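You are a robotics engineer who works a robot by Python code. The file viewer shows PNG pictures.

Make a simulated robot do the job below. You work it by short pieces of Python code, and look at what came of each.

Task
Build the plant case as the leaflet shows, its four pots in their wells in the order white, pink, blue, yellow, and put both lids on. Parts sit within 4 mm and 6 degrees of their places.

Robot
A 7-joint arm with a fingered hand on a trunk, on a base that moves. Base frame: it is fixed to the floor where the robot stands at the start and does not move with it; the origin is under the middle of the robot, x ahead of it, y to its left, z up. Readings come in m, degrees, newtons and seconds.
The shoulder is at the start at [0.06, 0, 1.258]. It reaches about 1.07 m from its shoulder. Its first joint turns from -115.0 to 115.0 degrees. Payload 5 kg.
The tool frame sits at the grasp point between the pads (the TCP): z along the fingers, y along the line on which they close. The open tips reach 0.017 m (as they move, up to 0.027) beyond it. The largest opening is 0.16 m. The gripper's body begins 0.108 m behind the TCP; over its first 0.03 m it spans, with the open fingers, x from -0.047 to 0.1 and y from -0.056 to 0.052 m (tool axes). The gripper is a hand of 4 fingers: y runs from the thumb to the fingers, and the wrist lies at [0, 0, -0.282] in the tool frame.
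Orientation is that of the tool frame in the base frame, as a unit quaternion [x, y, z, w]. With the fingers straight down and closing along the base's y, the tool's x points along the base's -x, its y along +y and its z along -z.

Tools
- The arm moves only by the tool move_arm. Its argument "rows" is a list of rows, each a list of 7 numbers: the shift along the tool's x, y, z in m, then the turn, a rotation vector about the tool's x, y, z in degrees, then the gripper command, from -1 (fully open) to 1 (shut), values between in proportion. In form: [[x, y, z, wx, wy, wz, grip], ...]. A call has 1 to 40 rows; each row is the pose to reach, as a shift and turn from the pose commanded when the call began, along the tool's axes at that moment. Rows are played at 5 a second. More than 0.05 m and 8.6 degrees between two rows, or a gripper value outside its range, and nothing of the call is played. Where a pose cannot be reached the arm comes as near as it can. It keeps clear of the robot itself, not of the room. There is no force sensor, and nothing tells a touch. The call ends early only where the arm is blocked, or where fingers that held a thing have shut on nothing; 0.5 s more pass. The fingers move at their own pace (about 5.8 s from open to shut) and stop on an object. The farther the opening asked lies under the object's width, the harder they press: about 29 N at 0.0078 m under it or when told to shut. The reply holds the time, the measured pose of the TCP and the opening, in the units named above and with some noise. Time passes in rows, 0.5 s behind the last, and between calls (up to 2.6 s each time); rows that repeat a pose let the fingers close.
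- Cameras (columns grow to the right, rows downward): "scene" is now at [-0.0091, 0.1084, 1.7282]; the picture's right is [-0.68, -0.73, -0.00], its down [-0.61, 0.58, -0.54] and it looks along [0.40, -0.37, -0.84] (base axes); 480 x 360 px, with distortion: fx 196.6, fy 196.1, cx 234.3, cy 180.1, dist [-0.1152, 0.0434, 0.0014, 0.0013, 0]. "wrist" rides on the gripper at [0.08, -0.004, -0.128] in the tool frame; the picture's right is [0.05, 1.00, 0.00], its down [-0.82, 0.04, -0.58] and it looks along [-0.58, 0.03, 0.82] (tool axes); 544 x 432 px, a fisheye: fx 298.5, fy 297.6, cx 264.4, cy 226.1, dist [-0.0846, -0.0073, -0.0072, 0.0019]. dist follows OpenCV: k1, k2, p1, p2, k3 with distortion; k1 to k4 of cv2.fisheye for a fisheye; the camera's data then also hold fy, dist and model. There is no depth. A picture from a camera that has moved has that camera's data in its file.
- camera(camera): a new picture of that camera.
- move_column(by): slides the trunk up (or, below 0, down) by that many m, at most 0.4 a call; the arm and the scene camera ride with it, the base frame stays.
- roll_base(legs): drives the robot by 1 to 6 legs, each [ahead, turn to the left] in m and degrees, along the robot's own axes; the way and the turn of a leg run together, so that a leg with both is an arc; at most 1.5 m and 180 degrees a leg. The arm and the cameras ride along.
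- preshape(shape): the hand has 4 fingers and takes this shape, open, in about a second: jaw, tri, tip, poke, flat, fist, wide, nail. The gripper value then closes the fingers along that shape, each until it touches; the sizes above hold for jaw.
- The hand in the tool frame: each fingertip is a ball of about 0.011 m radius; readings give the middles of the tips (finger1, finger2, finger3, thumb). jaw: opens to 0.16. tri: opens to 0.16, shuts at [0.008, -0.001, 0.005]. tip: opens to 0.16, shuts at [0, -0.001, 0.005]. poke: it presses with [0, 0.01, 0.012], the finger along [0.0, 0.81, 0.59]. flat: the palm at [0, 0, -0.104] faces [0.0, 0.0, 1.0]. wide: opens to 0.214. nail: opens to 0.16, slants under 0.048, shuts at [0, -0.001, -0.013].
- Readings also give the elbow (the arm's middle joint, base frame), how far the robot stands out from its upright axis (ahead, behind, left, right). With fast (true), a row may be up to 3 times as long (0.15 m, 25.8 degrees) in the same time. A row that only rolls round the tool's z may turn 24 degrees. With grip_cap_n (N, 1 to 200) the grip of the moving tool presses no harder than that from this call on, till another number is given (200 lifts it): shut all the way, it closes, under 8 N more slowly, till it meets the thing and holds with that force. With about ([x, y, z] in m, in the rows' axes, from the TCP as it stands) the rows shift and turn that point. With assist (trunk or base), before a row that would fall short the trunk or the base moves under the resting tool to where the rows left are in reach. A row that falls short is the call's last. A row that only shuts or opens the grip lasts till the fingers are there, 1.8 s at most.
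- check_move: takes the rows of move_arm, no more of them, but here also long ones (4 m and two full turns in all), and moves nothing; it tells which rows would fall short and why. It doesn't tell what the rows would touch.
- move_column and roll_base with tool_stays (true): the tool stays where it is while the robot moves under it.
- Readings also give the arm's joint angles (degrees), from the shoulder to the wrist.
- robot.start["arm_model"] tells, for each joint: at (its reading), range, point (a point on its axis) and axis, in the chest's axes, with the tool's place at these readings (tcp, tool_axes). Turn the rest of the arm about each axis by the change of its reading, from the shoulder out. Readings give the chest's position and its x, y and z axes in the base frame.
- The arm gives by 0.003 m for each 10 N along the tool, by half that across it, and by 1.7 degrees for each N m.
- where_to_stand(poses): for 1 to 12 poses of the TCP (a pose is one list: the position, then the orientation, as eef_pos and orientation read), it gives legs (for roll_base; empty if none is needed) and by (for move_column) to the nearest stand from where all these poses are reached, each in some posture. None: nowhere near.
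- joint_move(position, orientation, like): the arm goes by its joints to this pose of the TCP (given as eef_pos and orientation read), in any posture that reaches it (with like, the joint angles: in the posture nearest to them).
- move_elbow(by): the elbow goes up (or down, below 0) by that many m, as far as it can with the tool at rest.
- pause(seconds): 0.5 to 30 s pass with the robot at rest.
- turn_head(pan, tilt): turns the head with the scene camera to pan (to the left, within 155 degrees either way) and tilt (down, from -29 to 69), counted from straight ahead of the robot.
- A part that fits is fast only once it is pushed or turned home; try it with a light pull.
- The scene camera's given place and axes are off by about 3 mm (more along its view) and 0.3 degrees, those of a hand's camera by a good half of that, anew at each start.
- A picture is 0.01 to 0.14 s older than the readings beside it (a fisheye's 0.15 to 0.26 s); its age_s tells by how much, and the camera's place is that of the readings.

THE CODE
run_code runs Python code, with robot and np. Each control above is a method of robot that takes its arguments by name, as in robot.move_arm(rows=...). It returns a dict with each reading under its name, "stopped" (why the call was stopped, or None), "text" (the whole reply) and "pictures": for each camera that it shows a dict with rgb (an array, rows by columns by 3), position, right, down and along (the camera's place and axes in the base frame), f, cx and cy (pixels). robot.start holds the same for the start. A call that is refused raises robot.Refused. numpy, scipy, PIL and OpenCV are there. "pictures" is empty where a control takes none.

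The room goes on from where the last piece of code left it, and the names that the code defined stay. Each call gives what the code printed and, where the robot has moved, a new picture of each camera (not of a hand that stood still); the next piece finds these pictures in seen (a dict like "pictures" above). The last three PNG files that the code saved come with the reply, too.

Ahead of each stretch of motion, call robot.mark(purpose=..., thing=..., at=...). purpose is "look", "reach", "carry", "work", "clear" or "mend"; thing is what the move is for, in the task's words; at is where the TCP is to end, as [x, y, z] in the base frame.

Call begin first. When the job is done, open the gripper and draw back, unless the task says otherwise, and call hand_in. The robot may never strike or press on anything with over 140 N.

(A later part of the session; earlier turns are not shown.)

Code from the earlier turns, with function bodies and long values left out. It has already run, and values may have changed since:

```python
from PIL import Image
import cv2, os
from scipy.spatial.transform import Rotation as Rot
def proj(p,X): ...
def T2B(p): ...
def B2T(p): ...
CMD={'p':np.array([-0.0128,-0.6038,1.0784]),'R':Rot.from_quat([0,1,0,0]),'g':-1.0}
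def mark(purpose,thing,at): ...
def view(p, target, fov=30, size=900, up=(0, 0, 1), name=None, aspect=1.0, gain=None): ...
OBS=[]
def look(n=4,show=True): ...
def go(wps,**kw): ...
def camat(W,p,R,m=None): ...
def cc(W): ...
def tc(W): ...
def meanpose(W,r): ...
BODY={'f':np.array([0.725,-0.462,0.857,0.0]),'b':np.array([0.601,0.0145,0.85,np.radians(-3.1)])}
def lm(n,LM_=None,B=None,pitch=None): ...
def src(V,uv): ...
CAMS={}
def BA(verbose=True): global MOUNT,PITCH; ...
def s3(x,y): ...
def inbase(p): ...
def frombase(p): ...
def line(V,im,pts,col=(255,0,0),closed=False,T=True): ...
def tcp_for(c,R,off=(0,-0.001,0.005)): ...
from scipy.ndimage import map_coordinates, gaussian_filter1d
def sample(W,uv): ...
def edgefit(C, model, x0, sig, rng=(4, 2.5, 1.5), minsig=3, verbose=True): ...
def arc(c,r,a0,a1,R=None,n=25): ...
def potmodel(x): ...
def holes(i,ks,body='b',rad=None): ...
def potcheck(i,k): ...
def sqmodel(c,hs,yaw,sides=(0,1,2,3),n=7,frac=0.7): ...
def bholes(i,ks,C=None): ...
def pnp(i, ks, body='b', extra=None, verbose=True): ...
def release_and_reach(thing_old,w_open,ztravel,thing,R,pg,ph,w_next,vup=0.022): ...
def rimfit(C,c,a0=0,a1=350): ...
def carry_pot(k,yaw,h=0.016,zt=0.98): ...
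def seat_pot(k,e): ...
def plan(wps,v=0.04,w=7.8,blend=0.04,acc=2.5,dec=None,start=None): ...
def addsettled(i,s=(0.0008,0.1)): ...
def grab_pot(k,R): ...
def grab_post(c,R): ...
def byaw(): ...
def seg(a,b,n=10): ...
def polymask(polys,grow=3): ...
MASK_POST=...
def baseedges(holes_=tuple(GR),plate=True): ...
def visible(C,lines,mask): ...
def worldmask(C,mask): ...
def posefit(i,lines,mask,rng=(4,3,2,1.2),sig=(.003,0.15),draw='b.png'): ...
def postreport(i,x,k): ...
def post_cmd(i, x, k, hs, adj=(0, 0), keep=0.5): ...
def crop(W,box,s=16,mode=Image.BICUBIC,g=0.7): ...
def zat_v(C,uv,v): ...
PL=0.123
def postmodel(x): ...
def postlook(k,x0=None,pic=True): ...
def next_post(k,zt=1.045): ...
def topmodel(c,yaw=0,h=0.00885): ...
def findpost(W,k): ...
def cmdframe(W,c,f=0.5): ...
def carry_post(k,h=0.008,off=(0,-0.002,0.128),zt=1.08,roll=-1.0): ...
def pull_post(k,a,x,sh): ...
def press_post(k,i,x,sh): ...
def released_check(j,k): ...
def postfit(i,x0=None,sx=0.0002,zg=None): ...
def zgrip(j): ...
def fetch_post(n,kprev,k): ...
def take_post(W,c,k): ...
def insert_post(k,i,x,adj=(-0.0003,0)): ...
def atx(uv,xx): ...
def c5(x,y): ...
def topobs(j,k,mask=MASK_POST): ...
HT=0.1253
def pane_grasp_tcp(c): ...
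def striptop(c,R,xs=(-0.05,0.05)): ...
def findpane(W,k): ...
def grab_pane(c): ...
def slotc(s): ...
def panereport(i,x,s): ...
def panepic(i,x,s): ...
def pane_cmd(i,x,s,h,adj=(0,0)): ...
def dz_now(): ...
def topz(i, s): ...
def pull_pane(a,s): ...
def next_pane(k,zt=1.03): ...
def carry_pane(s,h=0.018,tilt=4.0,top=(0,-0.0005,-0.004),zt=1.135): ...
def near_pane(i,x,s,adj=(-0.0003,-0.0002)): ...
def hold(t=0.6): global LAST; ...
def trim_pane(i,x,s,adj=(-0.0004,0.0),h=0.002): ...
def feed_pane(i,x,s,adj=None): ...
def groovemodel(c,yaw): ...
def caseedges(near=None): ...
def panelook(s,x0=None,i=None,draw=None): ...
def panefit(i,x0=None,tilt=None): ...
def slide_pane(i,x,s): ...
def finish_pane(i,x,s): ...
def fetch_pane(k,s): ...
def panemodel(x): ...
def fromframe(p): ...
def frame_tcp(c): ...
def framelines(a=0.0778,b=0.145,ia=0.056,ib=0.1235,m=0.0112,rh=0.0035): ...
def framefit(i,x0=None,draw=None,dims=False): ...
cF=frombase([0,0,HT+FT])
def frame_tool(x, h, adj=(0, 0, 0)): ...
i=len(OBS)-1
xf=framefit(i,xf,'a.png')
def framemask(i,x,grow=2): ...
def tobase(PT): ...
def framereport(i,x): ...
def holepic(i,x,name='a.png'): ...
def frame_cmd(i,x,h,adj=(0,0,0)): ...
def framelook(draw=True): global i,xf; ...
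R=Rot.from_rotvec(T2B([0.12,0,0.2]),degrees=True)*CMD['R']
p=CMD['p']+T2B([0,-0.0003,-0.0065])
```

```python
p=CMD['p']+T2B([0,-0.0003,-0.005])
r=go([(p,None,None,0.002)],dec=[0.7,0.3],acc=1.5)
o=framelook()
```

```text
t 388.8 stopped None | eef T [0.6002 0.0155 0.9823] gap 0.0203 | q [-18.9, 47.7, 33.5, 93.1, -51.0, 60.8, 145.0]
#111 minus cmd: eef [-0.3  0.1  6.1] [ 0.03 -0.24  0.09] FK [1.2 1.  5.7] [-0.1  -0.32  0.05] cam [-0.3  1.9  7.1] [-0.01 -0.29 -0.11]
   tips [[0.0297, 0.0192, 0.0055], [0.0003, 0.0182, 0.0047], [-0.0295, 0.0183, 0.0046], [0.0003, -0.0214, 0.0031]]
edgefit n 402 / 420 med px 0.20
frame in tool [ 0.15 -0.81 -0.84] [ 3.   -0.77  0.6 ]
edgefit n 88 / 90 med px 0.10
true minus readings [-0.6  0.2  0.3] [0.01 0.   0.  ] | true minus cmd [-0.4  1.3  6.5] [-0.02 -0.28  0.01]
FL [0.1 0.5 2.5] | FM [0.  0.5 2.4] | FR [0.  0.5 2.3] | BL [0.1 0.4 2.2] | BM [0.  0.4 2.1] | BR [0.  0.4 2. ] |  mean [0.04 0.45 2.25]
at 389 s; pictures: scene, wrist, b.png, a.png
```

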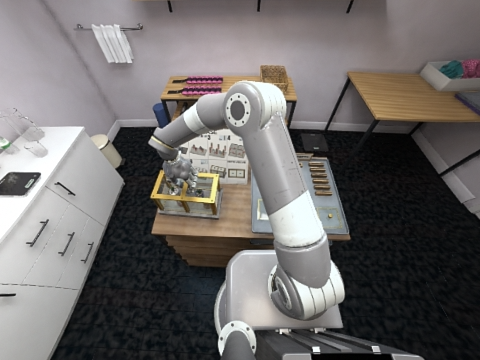

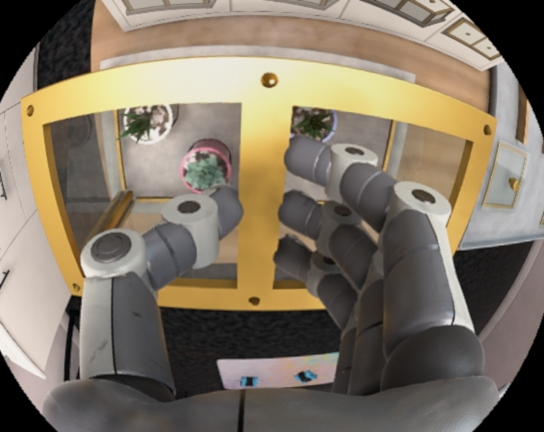

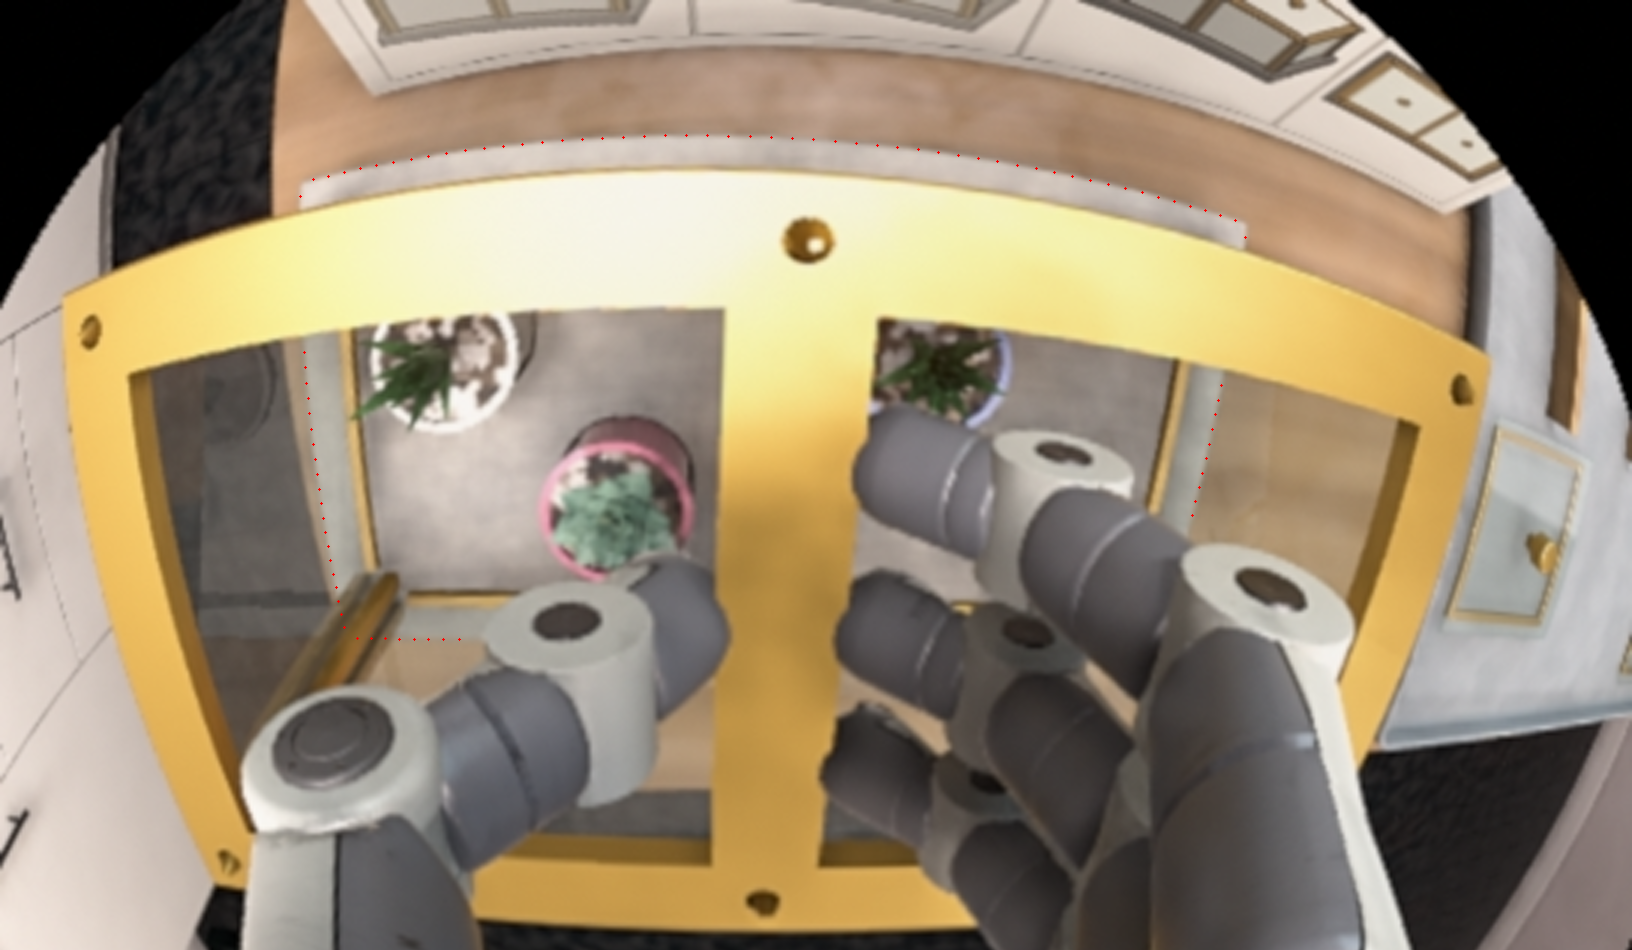

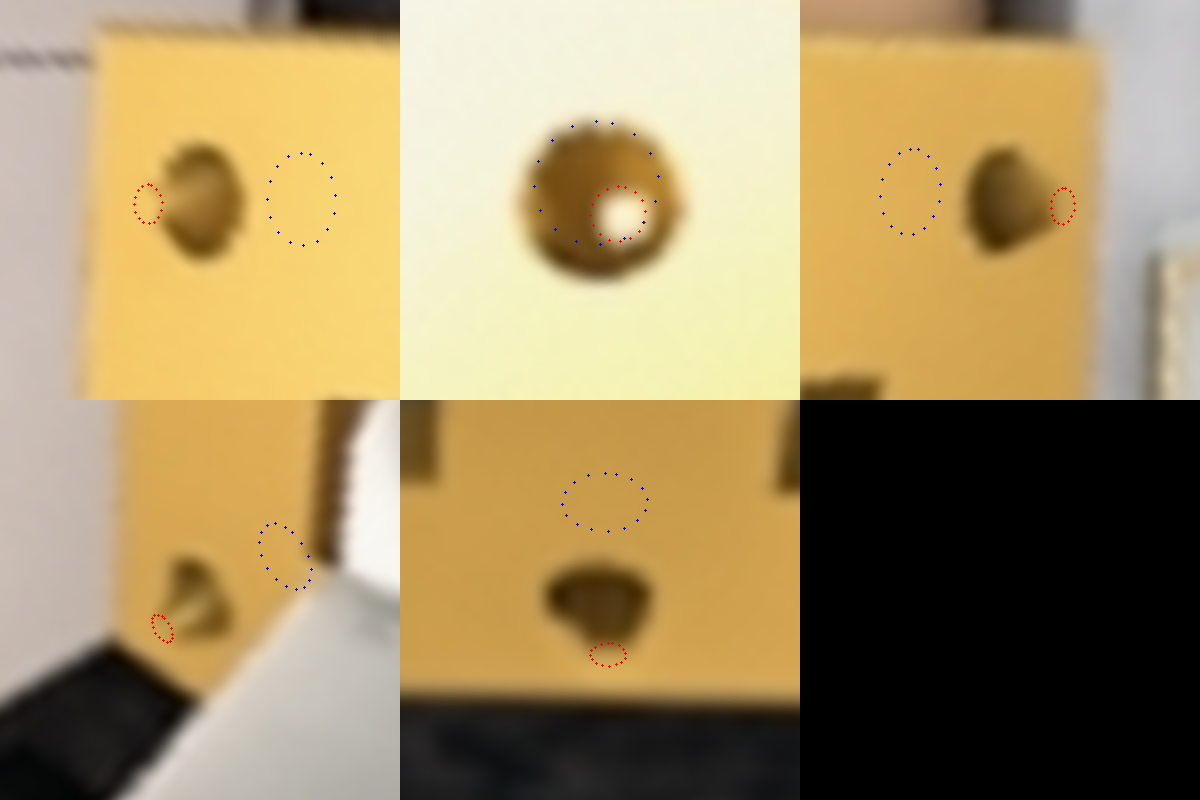

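```python
def wallprof(i,x,p,q,n=40):
    W=OBS[i]; Ct=tc(W); Rx=Rot.from_rotvec(x[3:]); zs=np.arange(-0.004,0.016,0.0001); L=seg(p,q,n)
    P=L[:,None]+zs[None,:,None]*np.array([0,0,1.]); uv=proj(Ct,x[:3]+Rx.apply(P.reshape(-1,3))).reshape(n,-1,2)
    pr=sample(Ct,uv).mean(0); g=np.linalg.norm(gaussian_filter1d(pr,3,axis=0,order=1),axis=1)
    from scipy.signal import find_peaks
    pk,_=find_peaks(g,height=g.max()*0.15); return [(round(zs[k]*1000,1),round(g[k],1)) for k in pk]
for j in (105,106,107,111):
    x=framefit(j,xf if j>106 else [0,0,0,np.radians(3.4),0,0])
    print(' left',wallprof(j,x,[0.05,-0.1235,0],[0.0,-0.1235,0]),'right',wallprof(j,x,[0.05,0.1235,0],[0.015,0.1235,0]),'front',wallprof(j,x,[-0.056,-0.016,0],[-0.056,-0.05,0]))
```

```text
edgefit n 408 / 409 med px 0.20
frame in tool [ 0.06  0.09 -0.12] [ 3.11 -0.03 -0.09]
 left [(np.float64(-0.1), np.float64(10.4))] right [(np.float64(-0.1), np.float64(5.3)), (np.float64(7.9), np.float64(1.3))] front [(np.float64(-0.2), np.float64(10.8)), (np.float64(7.5), np.float64(3.3))]
edgefit n 408 / 409 med px 0.20
frame in tool [ 0.08 -0.24  0.39] [ 3.78  0.08 -0.35]
 left [(np.float64(-0.1), np.float64(11.1)), (np.float64(7.9), np.float64(7.3)), (np.float64(11.9), np.float64(5.6))] right [(np.float64(-0.1), np.float64(5.0)), (np.float64(7.8), np.float64(6.1))] front [(np.float64(-0.2), np.float64(9.0)), (np.float64(7.6), np.float64(7.2))]
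edgefit n 418 / 422 med px 0.19
frame in tool [ 0.09 -0.68  0.26] [ 3.12 -0.41  0.27]
 left [(np.float64(-0.1), np.float64(7.7)), (np.float64(8.0), np.float64(5.7))] right [(np.float64(-0.0), np.float64(7.4)), (np.float64(7.8), np.float64(3.4))] front [(np.float64(-0.3), np.float64(5.3)), (np.float64(8.0), np.float64(5.5)), (np.float64(10.2), np.float64(0.8)), (np.float64(15.4), np.float64(1.4))]
edgefit n 405 / 422 med px 0.20
frame in tool [ 0.15 -0.81 -0.84] [ 3.   -0.77  0.6 ]
 left [(np.float64(-0.1), np.float64(7.5)), (np.float64(7.9), np.float64(3.2))] right [(np.float64(-0.0), np.float64(7.1)), (np.float64(7.8), np.float64(4.7))] front [(np.float64(-0.3), np.float64(4.7)), (np.float64(7.9), np.float64(2.1))]
at 389 s; pictures: none, as the robot has not moved
```

```python
FT=0.008
p=CMD['p']+T2B([0,0.0,0.0128])
r=go([(p,None,None,0.003)],dec=[0.7,0.3,0.05],acc=1.5)
o=framelook()
```

```text
t 390.5 stopped None | eef T [0.5993 0.0157 0.989 ] gap 0.0200 | q [-18.8, 47.0, 33.6, 93.3, -50.5, 61.6, 144.3]
#112 minus cmd: eef [-1.2  0.3 -0. ] [-0.37  0.05  0.08] FK [-0.3  0.6 -1.6] [-0.37  0.03  0.04] cam [-2.2  0.3 -1.4] [-0.41  0.07 -0.05]
   tips [[0.0297, 0.0192, 0.0055], [0.0003, 0.0182, 0.0047], [-0.0295, 0.0183, 0.0046], [0.0003, -0.0214, 0.0031]]
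edgefit n 418 / 422 med px 0.15
frame in tool [ 0.15 -1.17 -0.1 ] [ 2.41 -0.86  0.65]
edgefit n 85 / 90 med px 0.10
true minus readings [ 0.7 -0.2 -1.8] [ 0.   -0.   -0.02] | true minus cmd [-0.5  0.2 -2.8] [-0.38  0.05 -0.  ]
FL [ 0.1 -0.3  2.2] | FM [-0.1 -0.3  4.4] | FR [-0.2 -0.3  6.6] | BL [ 0.1 -0.5  0.9] | BM [-0.1 -0.5  3.1] | BR [-0.2 -0.5  5.3] |  mean [-0.06 -0.39  3.77]
at 391 s; pictures: scene, wrist, b.png, a.png
```

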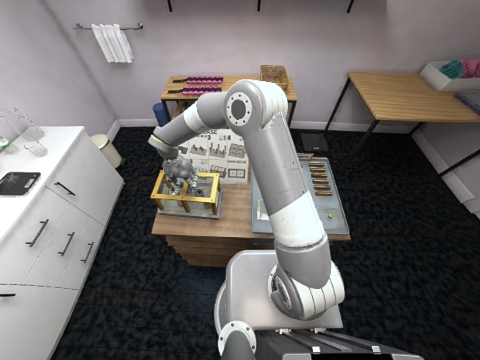

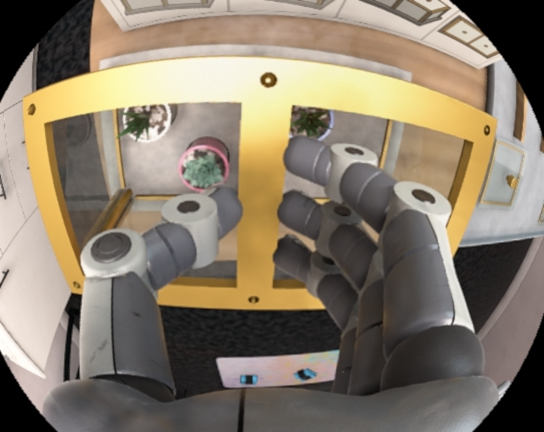

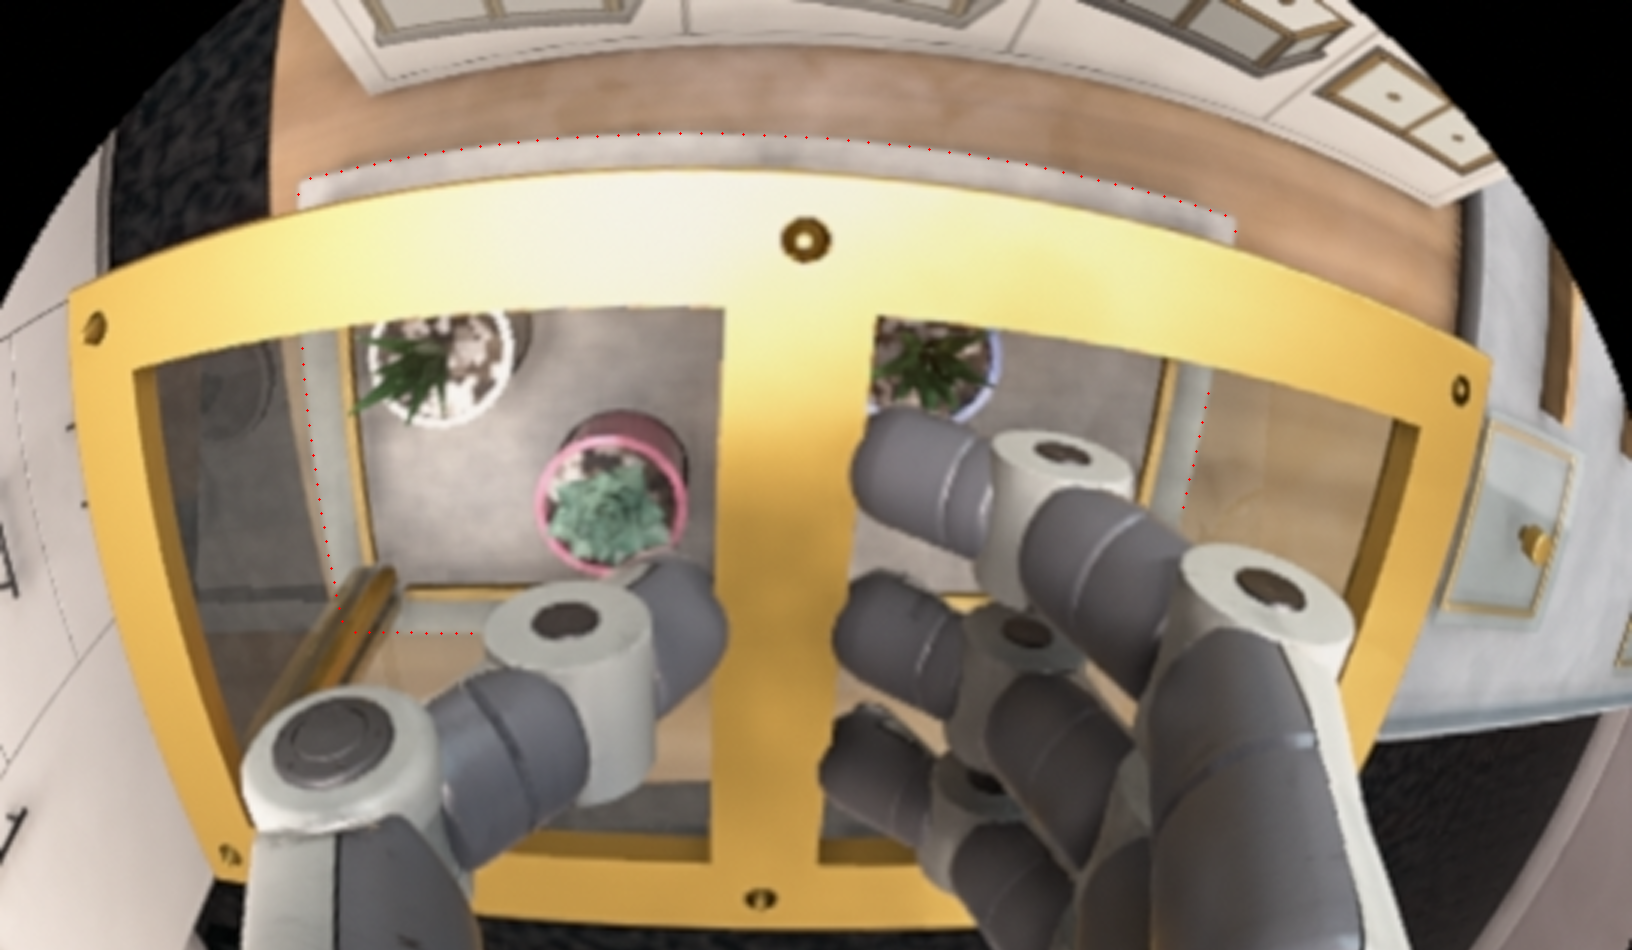

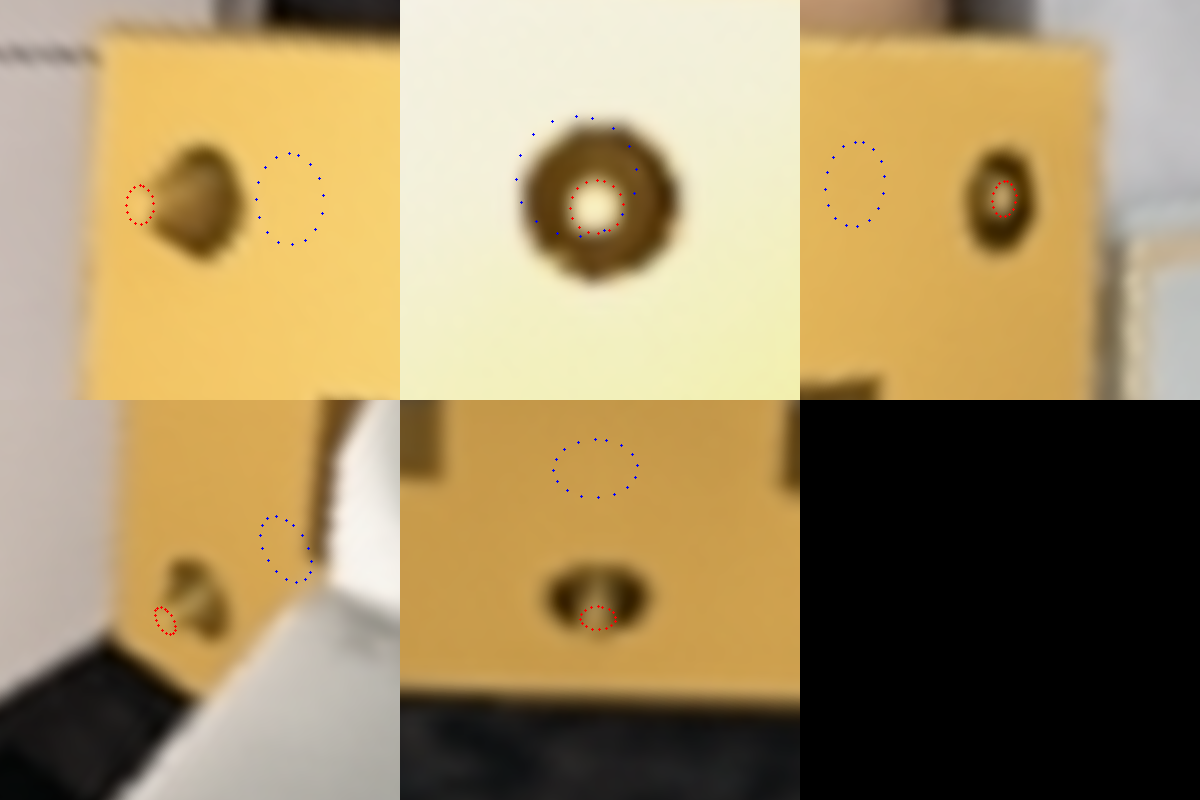

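```python
for j,W in enumerate(OBS):
    if 'cmd' in W and 30<=j:
        p,R=meanpose(W,W['r']); c=B2T(W['cmd'][0])
        print(j,W['r']['t'],np.round(c,4),np.round(B2T(p-W['cmd'][0])*1000,1),W['r']['finger_gap'],'true' in W)
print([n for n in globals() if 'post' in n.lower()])
```

```text
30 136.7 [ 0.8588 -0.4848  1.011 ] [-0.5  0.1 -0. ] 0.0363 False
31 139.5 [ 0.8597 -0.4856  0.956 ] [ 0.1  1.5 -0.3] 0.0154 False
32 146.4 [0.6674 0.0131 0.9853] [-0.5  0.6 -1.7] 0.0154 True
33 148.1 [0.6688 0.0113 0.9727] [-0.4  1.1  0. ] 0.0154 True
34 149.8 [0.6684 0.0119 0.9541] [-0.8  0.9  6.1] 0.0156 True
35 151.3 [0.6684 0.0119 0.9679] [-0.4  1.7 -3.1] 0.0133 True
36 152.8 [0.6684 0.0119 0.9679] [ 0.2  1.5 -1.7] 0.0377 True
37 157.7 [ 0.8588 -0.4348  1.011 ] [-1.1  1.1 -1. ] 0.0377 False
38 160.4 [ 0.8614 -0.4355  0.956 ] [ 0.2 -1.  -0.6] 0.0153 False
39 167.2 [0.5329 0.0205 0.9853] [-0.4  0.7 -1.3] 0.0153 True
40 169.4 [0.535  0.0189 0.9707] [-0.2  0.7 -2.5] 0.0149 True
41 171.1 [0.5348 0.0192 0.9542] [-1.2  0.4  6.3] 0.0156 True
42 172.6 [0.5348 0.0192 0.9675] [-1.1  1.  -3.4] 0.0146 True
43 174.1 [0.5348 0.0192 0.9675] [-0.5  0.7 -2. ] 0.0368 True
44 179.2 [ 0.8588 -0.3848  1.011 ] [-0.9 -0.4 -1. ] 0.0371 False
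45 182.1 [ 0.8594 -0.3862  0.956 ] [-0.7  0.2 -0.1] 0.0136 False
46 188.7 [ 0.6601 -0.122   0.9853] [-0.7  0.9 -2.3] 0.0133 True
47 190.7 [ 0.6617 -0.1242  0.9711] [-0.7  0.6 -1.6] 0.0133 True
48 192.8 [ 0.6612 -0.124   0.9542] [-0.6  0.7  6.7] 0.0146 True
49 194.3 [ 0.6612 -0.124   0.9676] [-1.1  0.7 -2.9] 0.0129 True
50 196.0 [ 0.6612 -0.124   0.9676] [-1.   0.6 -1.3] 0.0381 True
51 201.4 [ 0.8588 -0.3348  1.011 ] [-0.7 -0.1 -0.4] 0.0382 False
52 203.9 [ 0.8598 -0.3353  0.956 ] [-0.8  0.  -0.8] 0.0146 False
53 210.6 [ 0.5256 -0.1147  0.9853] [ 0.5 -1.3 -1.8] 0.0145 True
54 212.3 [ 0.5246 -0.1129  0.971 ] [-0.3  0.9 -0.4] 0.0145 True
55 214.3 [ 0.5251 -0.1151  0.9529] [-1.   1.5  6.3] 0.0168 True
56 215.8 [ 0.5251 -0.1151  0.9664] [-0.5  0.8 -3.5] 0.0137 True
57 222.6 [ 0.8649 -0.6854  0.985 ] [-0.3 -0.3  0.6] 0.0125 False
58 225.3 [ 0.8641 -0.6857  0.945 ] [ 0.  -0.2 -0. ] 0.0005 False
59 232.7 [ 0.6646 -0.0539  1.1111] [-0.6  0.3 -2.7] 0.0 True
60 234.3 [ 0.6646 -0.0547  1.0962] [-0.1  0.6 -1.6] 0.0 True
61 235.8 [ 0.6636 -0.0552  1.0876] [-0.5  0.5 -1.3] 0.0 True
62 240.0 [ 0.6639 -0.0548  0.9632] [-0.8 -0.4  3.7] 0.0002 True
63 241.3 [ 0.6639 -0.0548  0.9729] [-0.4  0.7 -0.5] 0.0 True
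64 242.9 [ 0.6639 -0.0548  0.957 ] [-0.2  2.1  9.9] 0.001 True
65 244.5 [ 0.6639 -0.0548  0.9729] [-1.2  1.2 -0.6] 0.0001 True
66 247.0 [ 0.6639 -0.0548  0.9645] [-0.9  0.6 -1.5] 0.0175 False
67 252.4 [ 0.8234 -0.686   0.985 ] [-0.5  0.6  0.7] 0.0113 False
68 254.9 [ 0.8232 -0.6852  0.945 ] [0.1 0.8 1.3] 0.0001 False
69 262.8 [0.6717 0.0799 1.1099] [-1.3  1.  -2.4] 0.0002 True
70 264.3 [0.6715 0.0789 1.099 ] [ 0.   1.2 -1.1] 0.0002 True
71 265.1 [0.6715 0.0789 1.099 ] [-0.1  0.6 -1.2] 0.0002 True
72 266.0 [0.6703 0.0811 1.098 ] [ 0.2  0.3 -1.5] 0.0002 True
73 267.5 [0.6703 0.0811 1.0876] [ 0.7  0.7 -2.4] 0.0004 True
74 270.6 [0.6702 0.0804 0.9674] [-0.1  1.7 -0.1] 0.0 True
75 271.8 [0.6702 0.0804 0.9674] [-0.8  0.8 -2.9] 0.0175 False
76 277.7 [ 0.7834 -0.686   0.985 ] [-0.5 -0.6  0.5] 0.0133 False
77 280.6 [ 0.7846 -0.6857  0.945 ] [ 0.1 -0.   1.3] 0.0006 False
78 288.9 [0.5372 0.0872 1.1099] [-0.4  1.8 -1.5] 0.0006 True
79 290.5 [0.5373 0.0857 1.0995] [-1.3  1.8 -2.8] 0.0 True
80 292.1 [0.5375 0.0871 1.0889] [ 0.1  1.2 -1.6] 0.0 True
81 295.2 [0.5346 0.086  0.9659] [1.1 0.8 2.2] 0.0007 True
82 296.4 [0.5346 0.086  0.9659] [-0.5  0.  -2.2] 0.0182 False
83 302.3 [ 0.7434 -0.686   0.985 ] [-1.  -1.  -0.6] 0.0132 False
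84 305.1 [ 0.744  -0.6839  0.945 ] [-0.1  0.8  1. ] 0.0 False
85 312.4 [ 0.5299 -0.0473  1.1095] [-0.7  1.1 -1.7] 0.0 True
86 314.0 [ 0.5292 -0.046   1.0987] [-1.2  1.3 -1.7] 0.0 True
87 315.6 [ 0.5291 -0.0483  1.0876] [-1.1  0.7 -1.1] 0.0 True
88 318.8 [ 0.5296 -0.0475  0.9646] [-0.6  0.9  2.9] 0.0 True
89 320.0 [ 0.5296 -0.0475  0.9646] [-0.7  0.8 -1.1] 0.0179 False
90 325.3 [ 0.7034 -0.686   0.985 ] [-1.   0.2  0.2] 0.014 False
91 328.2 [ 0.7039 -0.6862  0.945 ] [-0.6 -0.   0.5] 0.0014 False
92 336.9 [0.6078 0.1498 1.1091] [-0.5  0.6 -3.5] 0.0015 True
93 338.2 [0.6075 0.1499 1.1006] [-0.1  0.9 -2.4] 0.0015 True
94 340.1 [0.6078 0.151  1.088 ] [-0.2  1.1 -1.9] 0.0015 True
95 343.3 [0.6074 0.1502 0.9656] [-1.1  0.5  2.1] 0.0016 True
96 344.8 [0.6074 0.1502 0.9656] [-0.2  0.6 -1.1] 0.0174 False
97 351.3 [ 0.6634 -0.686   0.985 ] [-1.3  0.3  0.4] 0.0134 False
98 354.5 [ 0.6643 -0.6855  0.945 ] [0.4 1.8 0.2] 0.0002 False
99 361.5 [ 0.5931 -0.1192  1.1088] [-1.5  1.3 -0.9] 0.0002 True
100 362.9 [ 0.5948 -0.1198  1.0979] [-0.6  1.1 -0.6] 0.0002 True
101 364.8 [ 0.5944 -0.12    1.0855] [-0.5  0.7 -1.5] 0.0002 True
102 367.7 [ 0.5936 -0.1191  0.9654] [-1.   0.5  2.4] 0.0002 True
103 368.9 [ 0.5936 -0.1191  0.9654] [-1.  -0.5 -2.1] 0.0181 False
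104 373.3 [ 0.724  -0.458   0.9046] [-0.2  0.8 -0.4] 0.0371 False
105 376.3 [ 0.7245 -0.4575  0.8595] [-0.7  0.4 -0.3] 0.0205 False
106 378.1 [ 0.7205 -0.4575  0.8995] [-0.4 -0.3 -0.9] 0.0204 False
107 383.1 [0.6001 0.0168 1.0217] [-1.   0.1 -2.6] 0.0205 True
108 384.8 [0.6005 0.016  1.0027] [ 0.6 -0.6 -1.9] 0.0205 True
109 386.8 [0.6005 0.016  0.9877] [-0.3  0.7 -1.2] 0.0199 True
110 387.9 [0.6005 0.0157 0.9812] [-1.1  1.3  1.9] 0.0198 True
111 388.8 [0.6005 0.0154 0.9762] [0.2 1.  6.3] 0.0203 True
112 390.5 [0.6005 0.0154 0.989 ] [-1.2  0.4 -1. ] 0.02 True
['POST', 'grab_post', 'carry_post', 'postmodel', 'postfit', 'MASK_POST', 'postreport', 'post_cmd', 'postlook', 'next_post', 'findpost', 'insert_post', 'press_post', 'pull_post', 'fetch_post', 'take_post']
at 391 s; pictures: none, as the robot has not moved
```

```python
tiles=[]
for j,k in [(103,'FR'),(96,'FL'),(103,'BM'),(96,'BM'),(89,'BR'),(82,'BM'),(89,'BM'),(75,'FM')]:
    W=OBS[j]
    if 'true' not in W: posefit(j,caseedges(),MASK_POST,sig=(.003,0.05),draw=None)
    C=dict(CAMS[j],rgb=W['rgb']); c=lm('b:'+k)+[0,0,HT]
    d=np.linalg.norm(T2B(c)-C['position'])
    q=view(C,T2B(c+[0,0,.003]),fov=np.degrees(0.04/d),size=400); im=q['rgb'].copy()
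    for l in sqmodel(c,0.009,BODY['b'][3],n=8)+[T2B(arc(c+[0,0,0.014],0.0012,0,345,n=12)),T2B(arc(c,0.003,0,345,n=16))]:
        for u in proj(q,l): cv2.circle(im,tuple(int(a) for a in u.round()),1,(255,0,0),-1)
    cv2.putText(im,'%d %s'%(j,k),(5,15),0,0.5,(0,255,255),1); tiles.append(im)
Image.fromarray(np.vstack([np.hstack(tiles[:4]),np.hstack(tiles[4:])])).save('a.png')
print(PL)
```

```text
edgefit n 336 / 398 med px 0.23
true minus readings [-0.2  0.7 -0.2] [ 0.08  0.03 -0.04] | true minus cmd [-1.2  0.1 -2.4] [-0.09  0.21 -0.08]
edgefit n 347 / 423 med px 0.28
true minus readings [-0.6 -0.8 -1.7] [-0.02  0.1   0.01] | true minus cmd [-0.9 -0.2 -2.8] [-0.31  0.1  -0.1 ]
edgefit n 267 / 314 med px 0.30
true minus readings [ 1.3  0.5 -1.6] [-0.05 -0.23 -0.03] | true minus cmd [ 0.6  1.4 -2.7] [-0.22 -0.31 -0.11]
edgefit n 323 / 367 med px 0.25
true minus readings [ 0.8  0.  -1.4] [-0.23 -0.28  0.1 ] | true minus cmd [ 0.3  0.  -3.6] [-0.22 -0.14 -0.11]
edgefit n 334 / 399 med px 0.22
true minus readings [ 0.6  0.2 -0.2] [-0.09  0.01  0.03] | true minus cmd [-0.2  1.1 -3.1] [-0.19  0.07 -0.05]
0.123
at 391 s; pictures: a.png
```

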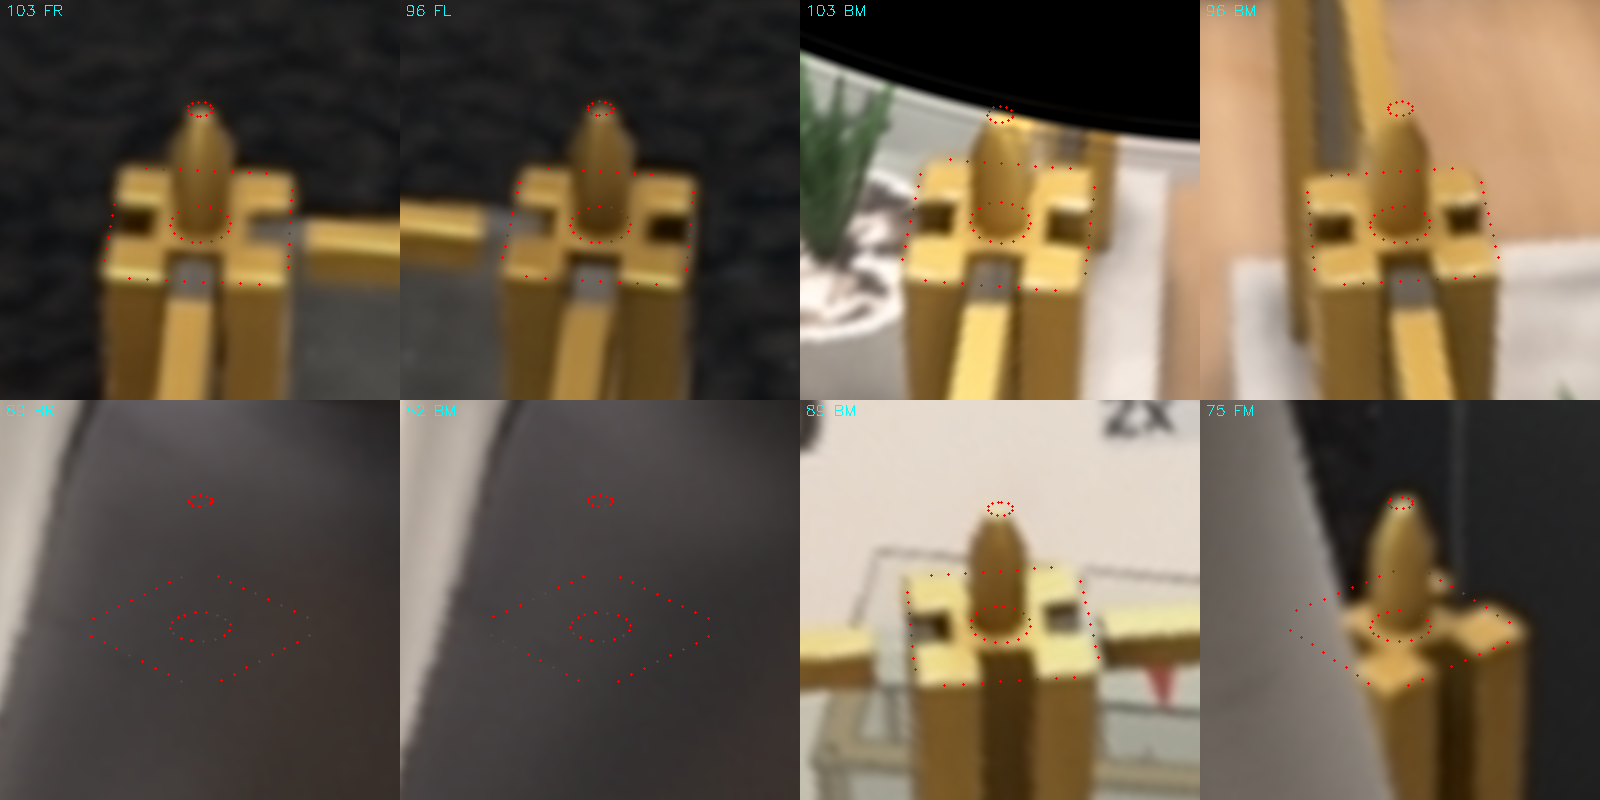

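```python
for j,W in enumerate(OBS[:30]):
    if 'cmd' in W:
        p,R=meanpose(W,W['r']); c=B2T(W['cmd'][0])
        print(j,W['r']['t'],np.round(c,4),np.round(B2T(p-W['cmd'][0])*1000,1),W['r']['finger_gap'],np.round(B2T(W['true'][0]),4) if 'true' in W else '')
# leaflet rectified from the best views
def leaf(a,b): # a: 0..1 left to right, b: 0..1 top to bottom
    return T2B(np.stack([0.867+(0.72-0.867)*b,0.149+(-0.274-0.149)*a,1.087+(0.825-1.087)*b],-1).reshape(-1,3))
def leafpic(j,a0,a1,b0,b1,n=700):
    W=OBS[j]; C=dict(CAMS[j],rgb=W['rgb']) if j in CAMS else cc(W)
    A,B=np.meshgrid(np.linspace(a0,a1,int(n*(a1-a0)*.423/((b1-b0)*.3))),np.linspace(b0,b1,n))
    uv=proj(C,leaf(A,B)).reshape(A.shape+(2,)).astype(np.float32)
    return cv2.remap(W['rgb'].astype(np.uint8),uv[...,0],uv[...,1],cv2.INTER_LANCZOS4)
print(type(CAMS))
```

```text
0 24.4 [ 0.581 -0.5    0.945] [-1.6 -0.5  1.9] 0.0638 
1 27.4 [ 0.5822 -0.4976  0.861 ] [ 1.  -0.5  0.6] 0.0395 
2 32.7 [0.6307 0.1079 0.9026] [-0.2  0.6 -2.6] 0.0395 
3 34.5 [0.6301 0.1067 0.8724] [ 0.   0.5 -1. ] 0.0395 [0.6298 0.106  0.8742]
4 41.3 [ 0.5188 -0.5688  0.932 ] [-0.2 -0.3  0.2] 0.0617 
5 44.0 [ 0.5192 -0.5693  0.862 ] [-1.2 -1.3 -0.4] 0.041 
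6 49.5 [0.5772 0.0598 0.9021] [-0.5  0.3 -3.6] 0.0404 [0.576  0.059  0.9029]
7 51.3 [0.5788 0.0592 0.872 ] [-0.4 -0.5  0.8] 0.041 [0.5789 0.0586 0.875 ]
8 57.9 [ 0.5926 -0.5646  0.932 ] [ 0.7 -1.5  1.3] 0.0616 
9 60.8 [ 0.5928 -0.5644  0.862 ] [ 0.2 -0.4 -0.4] 0.0398 
10 65.6 [ 0.6234 -0.0275  0.9015] [ 0.6  1.2 -3.3] 0.0393 [ 0.624  -0.0255  0.9045]
11 67.5 [ 0.6229 -0.0303  0.8703] [-0.1  0.9  1.7] 0.0404 [ 0.6233 -0.0292  0.8746]
12 73.4 [ 0.4854 -0.4912  0.942 ] [-2.1  1.5 -0.6] 0.0619 
13 76.9 [ 0.4862 -0.492   0.861 ] [-0.9  0.4 -1. ] 0.038 
14 81.5 [ 0.5703 -0.074   0.8982] [ 0.6  0.6 -2. ] 0.0372 [ 0.5706 -0.0741  0.8973]
15 83.2 [ 0.5697 -0.0749  0.8694] [-0.4 -0.1  0.8] 0.0378 [ 0.5704 -0.0747  0.8702]
16 89.8 [ 0.86   -0.5855  1.0105] [ 0.1 -0.8 -0.3] 0.037 
17 92.6 [ 0.8595 -0.5838  0.956 ] [-1.3 -0.6 -1.5] 0.0158 
18 100.2 [0.6748 0.1479 0.9872] [-0.1 -1.1 -1.7] 0.0159 [0.6732 0.1466 0.9853]
19 102.6 [0.6767 0.1487 0.9729] [-1.  -0.1 -3.4] 0.0159 [0.6755 0.1487 0.969 ]
20 104.6 [0.6765 0.1475 0.9535] [0.9 0.4 6.7] 0.0161 [0.6754 0.1478 0.9595]
21 106.1 [0.6765 0.1475 0.966 ] [ 0.3  0.5 -3.8] 0.0154 [0.6751 0.1481 0.962 ]
22 107.6 [0.6765 0.1475 0.966 ] [ 0.8  1.4 -2.3] 0.0389 [0.6759 0.1489 0.9633]
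23 113.5 [ 0.8588 -0.5348  1.011 ] [0.5 1.6 0.6] 0.039 
24 116.2 [ 0.8605 -0.5352  0.956 ] [-0.7  0.5 -0.2] 0.0147 
25 124.1 [0.5403 0.1555 0.9852] [ 0.7  0.6 -2.7] 0.0147 [0.5404 0.1563 0.9835]
26 125.9 [0.5389 0.154  0.9714] [ 0.1  1.1 -2.5] 0.0147 [0.5381 0.1539 0.9693]
27 127.5 [0.5393 0.1548 0.9529] [0.2 1.  7.7] 0.0154 [0.539  0.1551 0.9609]
28 129.2 [0.5393 0.1548 0.9684] [ 0.4  0.6 -2.6] 0.0136 [0.539  0.155  0.9646]
29 130.9 [0.5393 0.1548 0.9684] [ 0.4 -0.2 -0.8] 0.0362 [0.539  0.1551 0.9666]
<class 'dict'>
at 391 s; pictures: none, as the robot has not moved
```

```python
ims=[leafpic(j,0,1,0.0,1,800) for j in (59,)]
Image.fromarray(ims[0]).save('a.png')
Image.fromarray(np.vstack([leafpic(j,0,1,0.5,1,450) for j in (69,72,75)])).save('b.png')
Image.fromarray(np.vstack([leafpic(j,0,1,0.5,1,450) for j in (78,82,92)])).save('c.png')
```

```text
at 391 s; pictures: a.png, b.png, c.png
```

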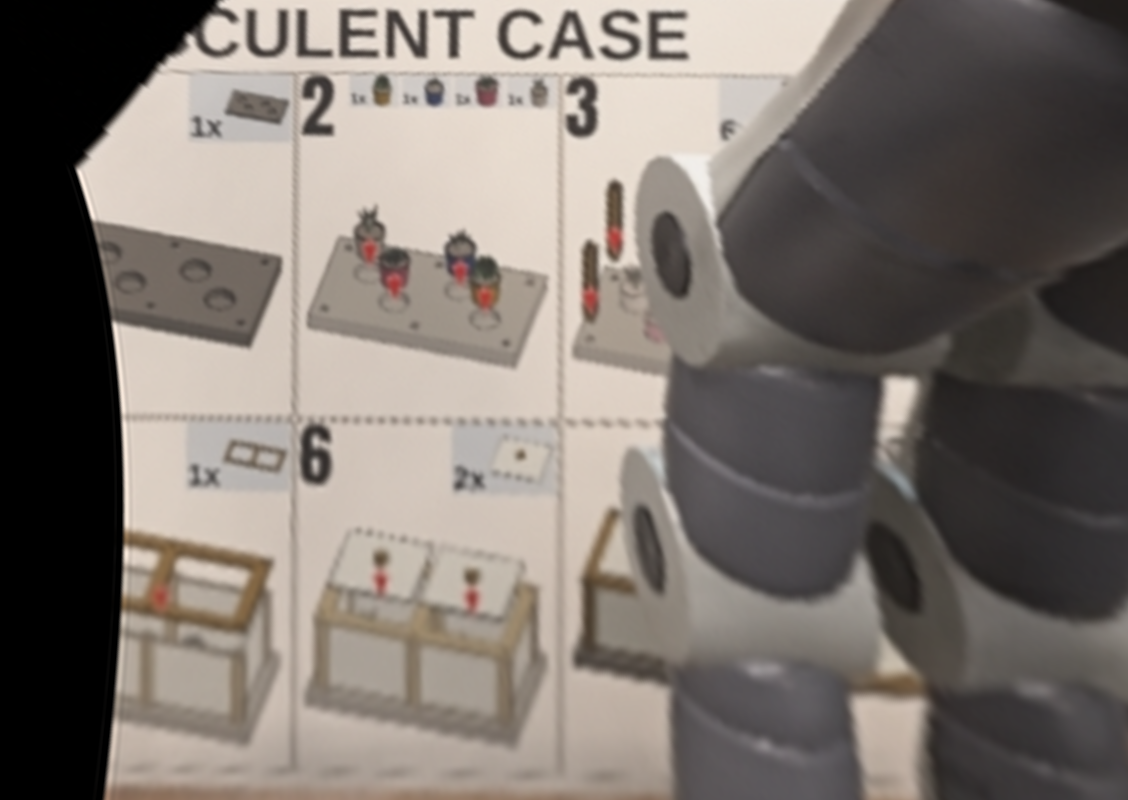

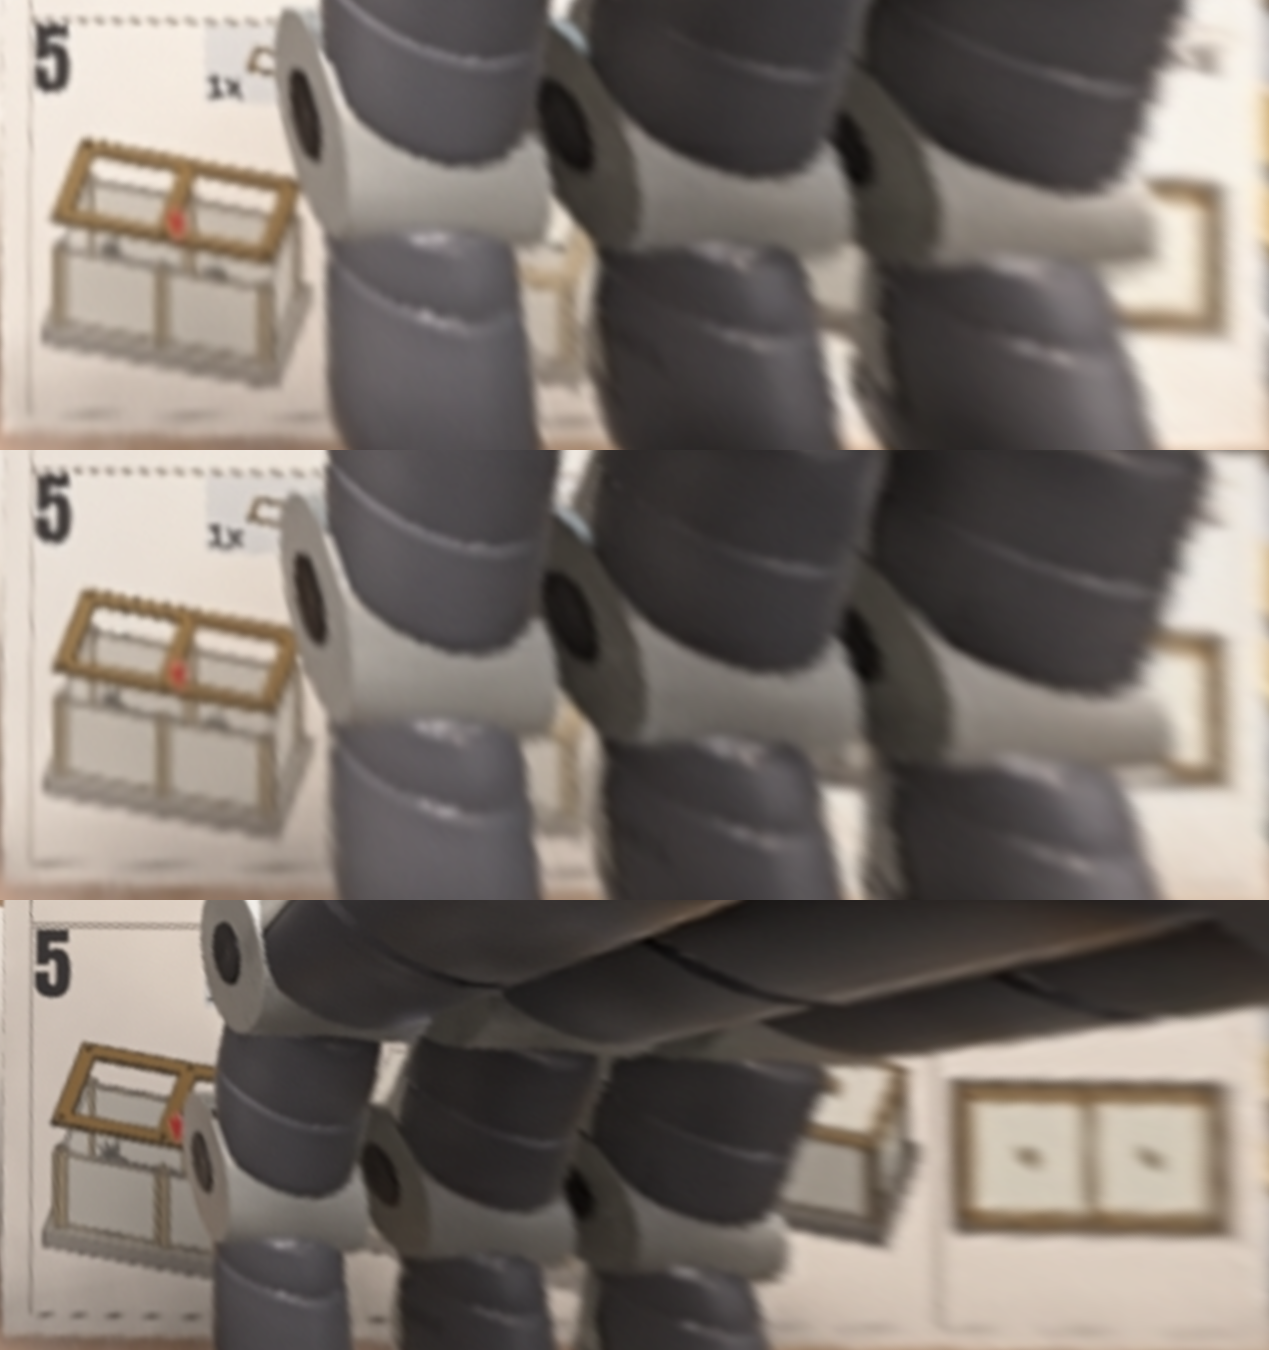

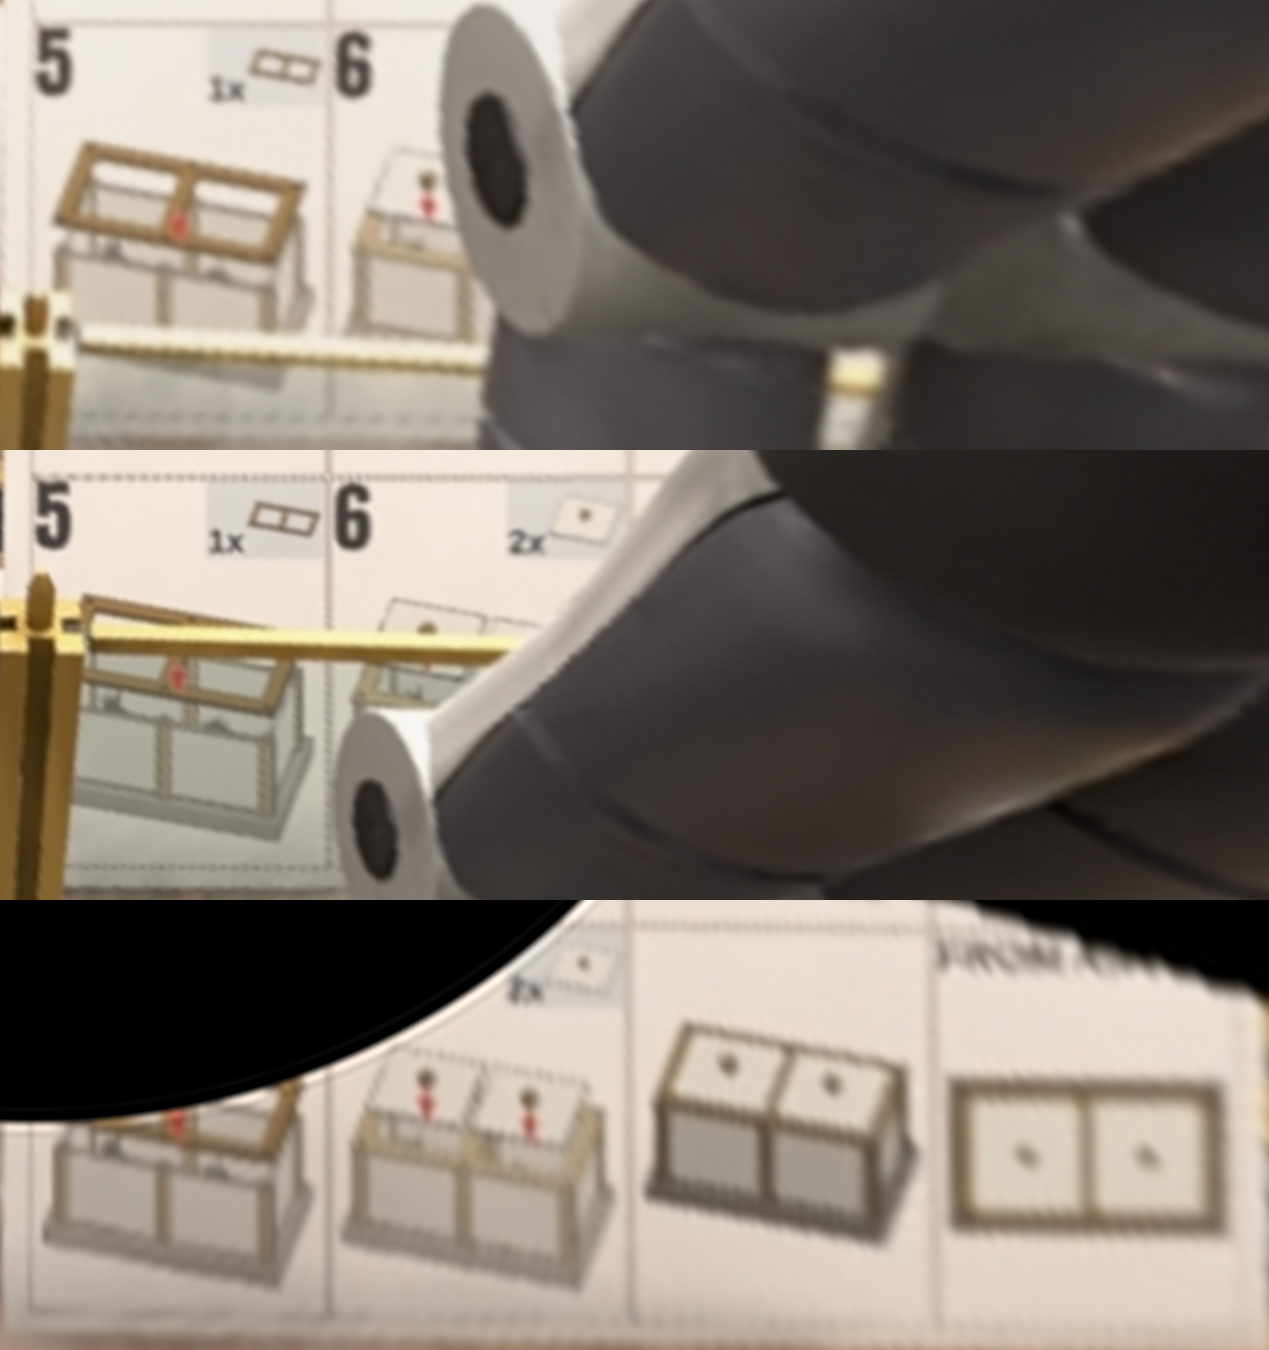

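```python
mark('work','top frame',T2B(frombase([0,0,HT+FT])))
p,R=frame_cmd(i,xf,0.0195)
r=go([(CMD['p']+[0,0,0.006],None,None,0.004),(p,R,None,0.004)],blend=0.002,dec=[0.7,0.4,0.15,0.03],acc=1.5)
o=framelook(draw=False); holepic(i,xf)
```

```text
t 392.0 stopped None | eef T [0.5995 0.0152 1.0019] gap 0.0200 | q [-18.1, 45.2, 34.2, 94.1, -49.7, 61.6, 143.8]
#113 minus cmd: eef [-1.  -0.5 -2.8] [-0.39  0.18  0.01] FK [-0.3  0.5 -2.7] [-0.53  0.19 -0.01] cam [-1.  -1.2 -2.4] [-0.39  0.09 -0.08]
   tips [[0.0297, 0.0192, 0.0055], [0.0003, 0.0182, 0.0047], [-0.0295, 0.0183, 0.0046], [0.0003, -0.0214, 0.0031]]
edgefit n 416 / 421 med px 0.19
frame in tool [ 0.13 -1.17 -0.02] [ 2.26 -0.84  0.65]
edgefit n 84 / 88 med px 0.10
true minus readings [1.  1.  0.2] [ 0.   -0.   -0.02] | true minus cmd [ 0.2  0.5 -2.5] [-0.43  0.15 -0.04]
FL [ 0.8  0.4 19.4] | FM [ 0.7  0.4 19.8] | FR [ 0.5  0.4 20.3] | BL [ 0.8  0.3 19.2] | BM [ 0.7  0.3 19.7] | BR [ 0.5  0.3 20.1] |  mean [ 0.65  0.32 19.75]
at 392 s; pictures: scene, wrist, a.png
```

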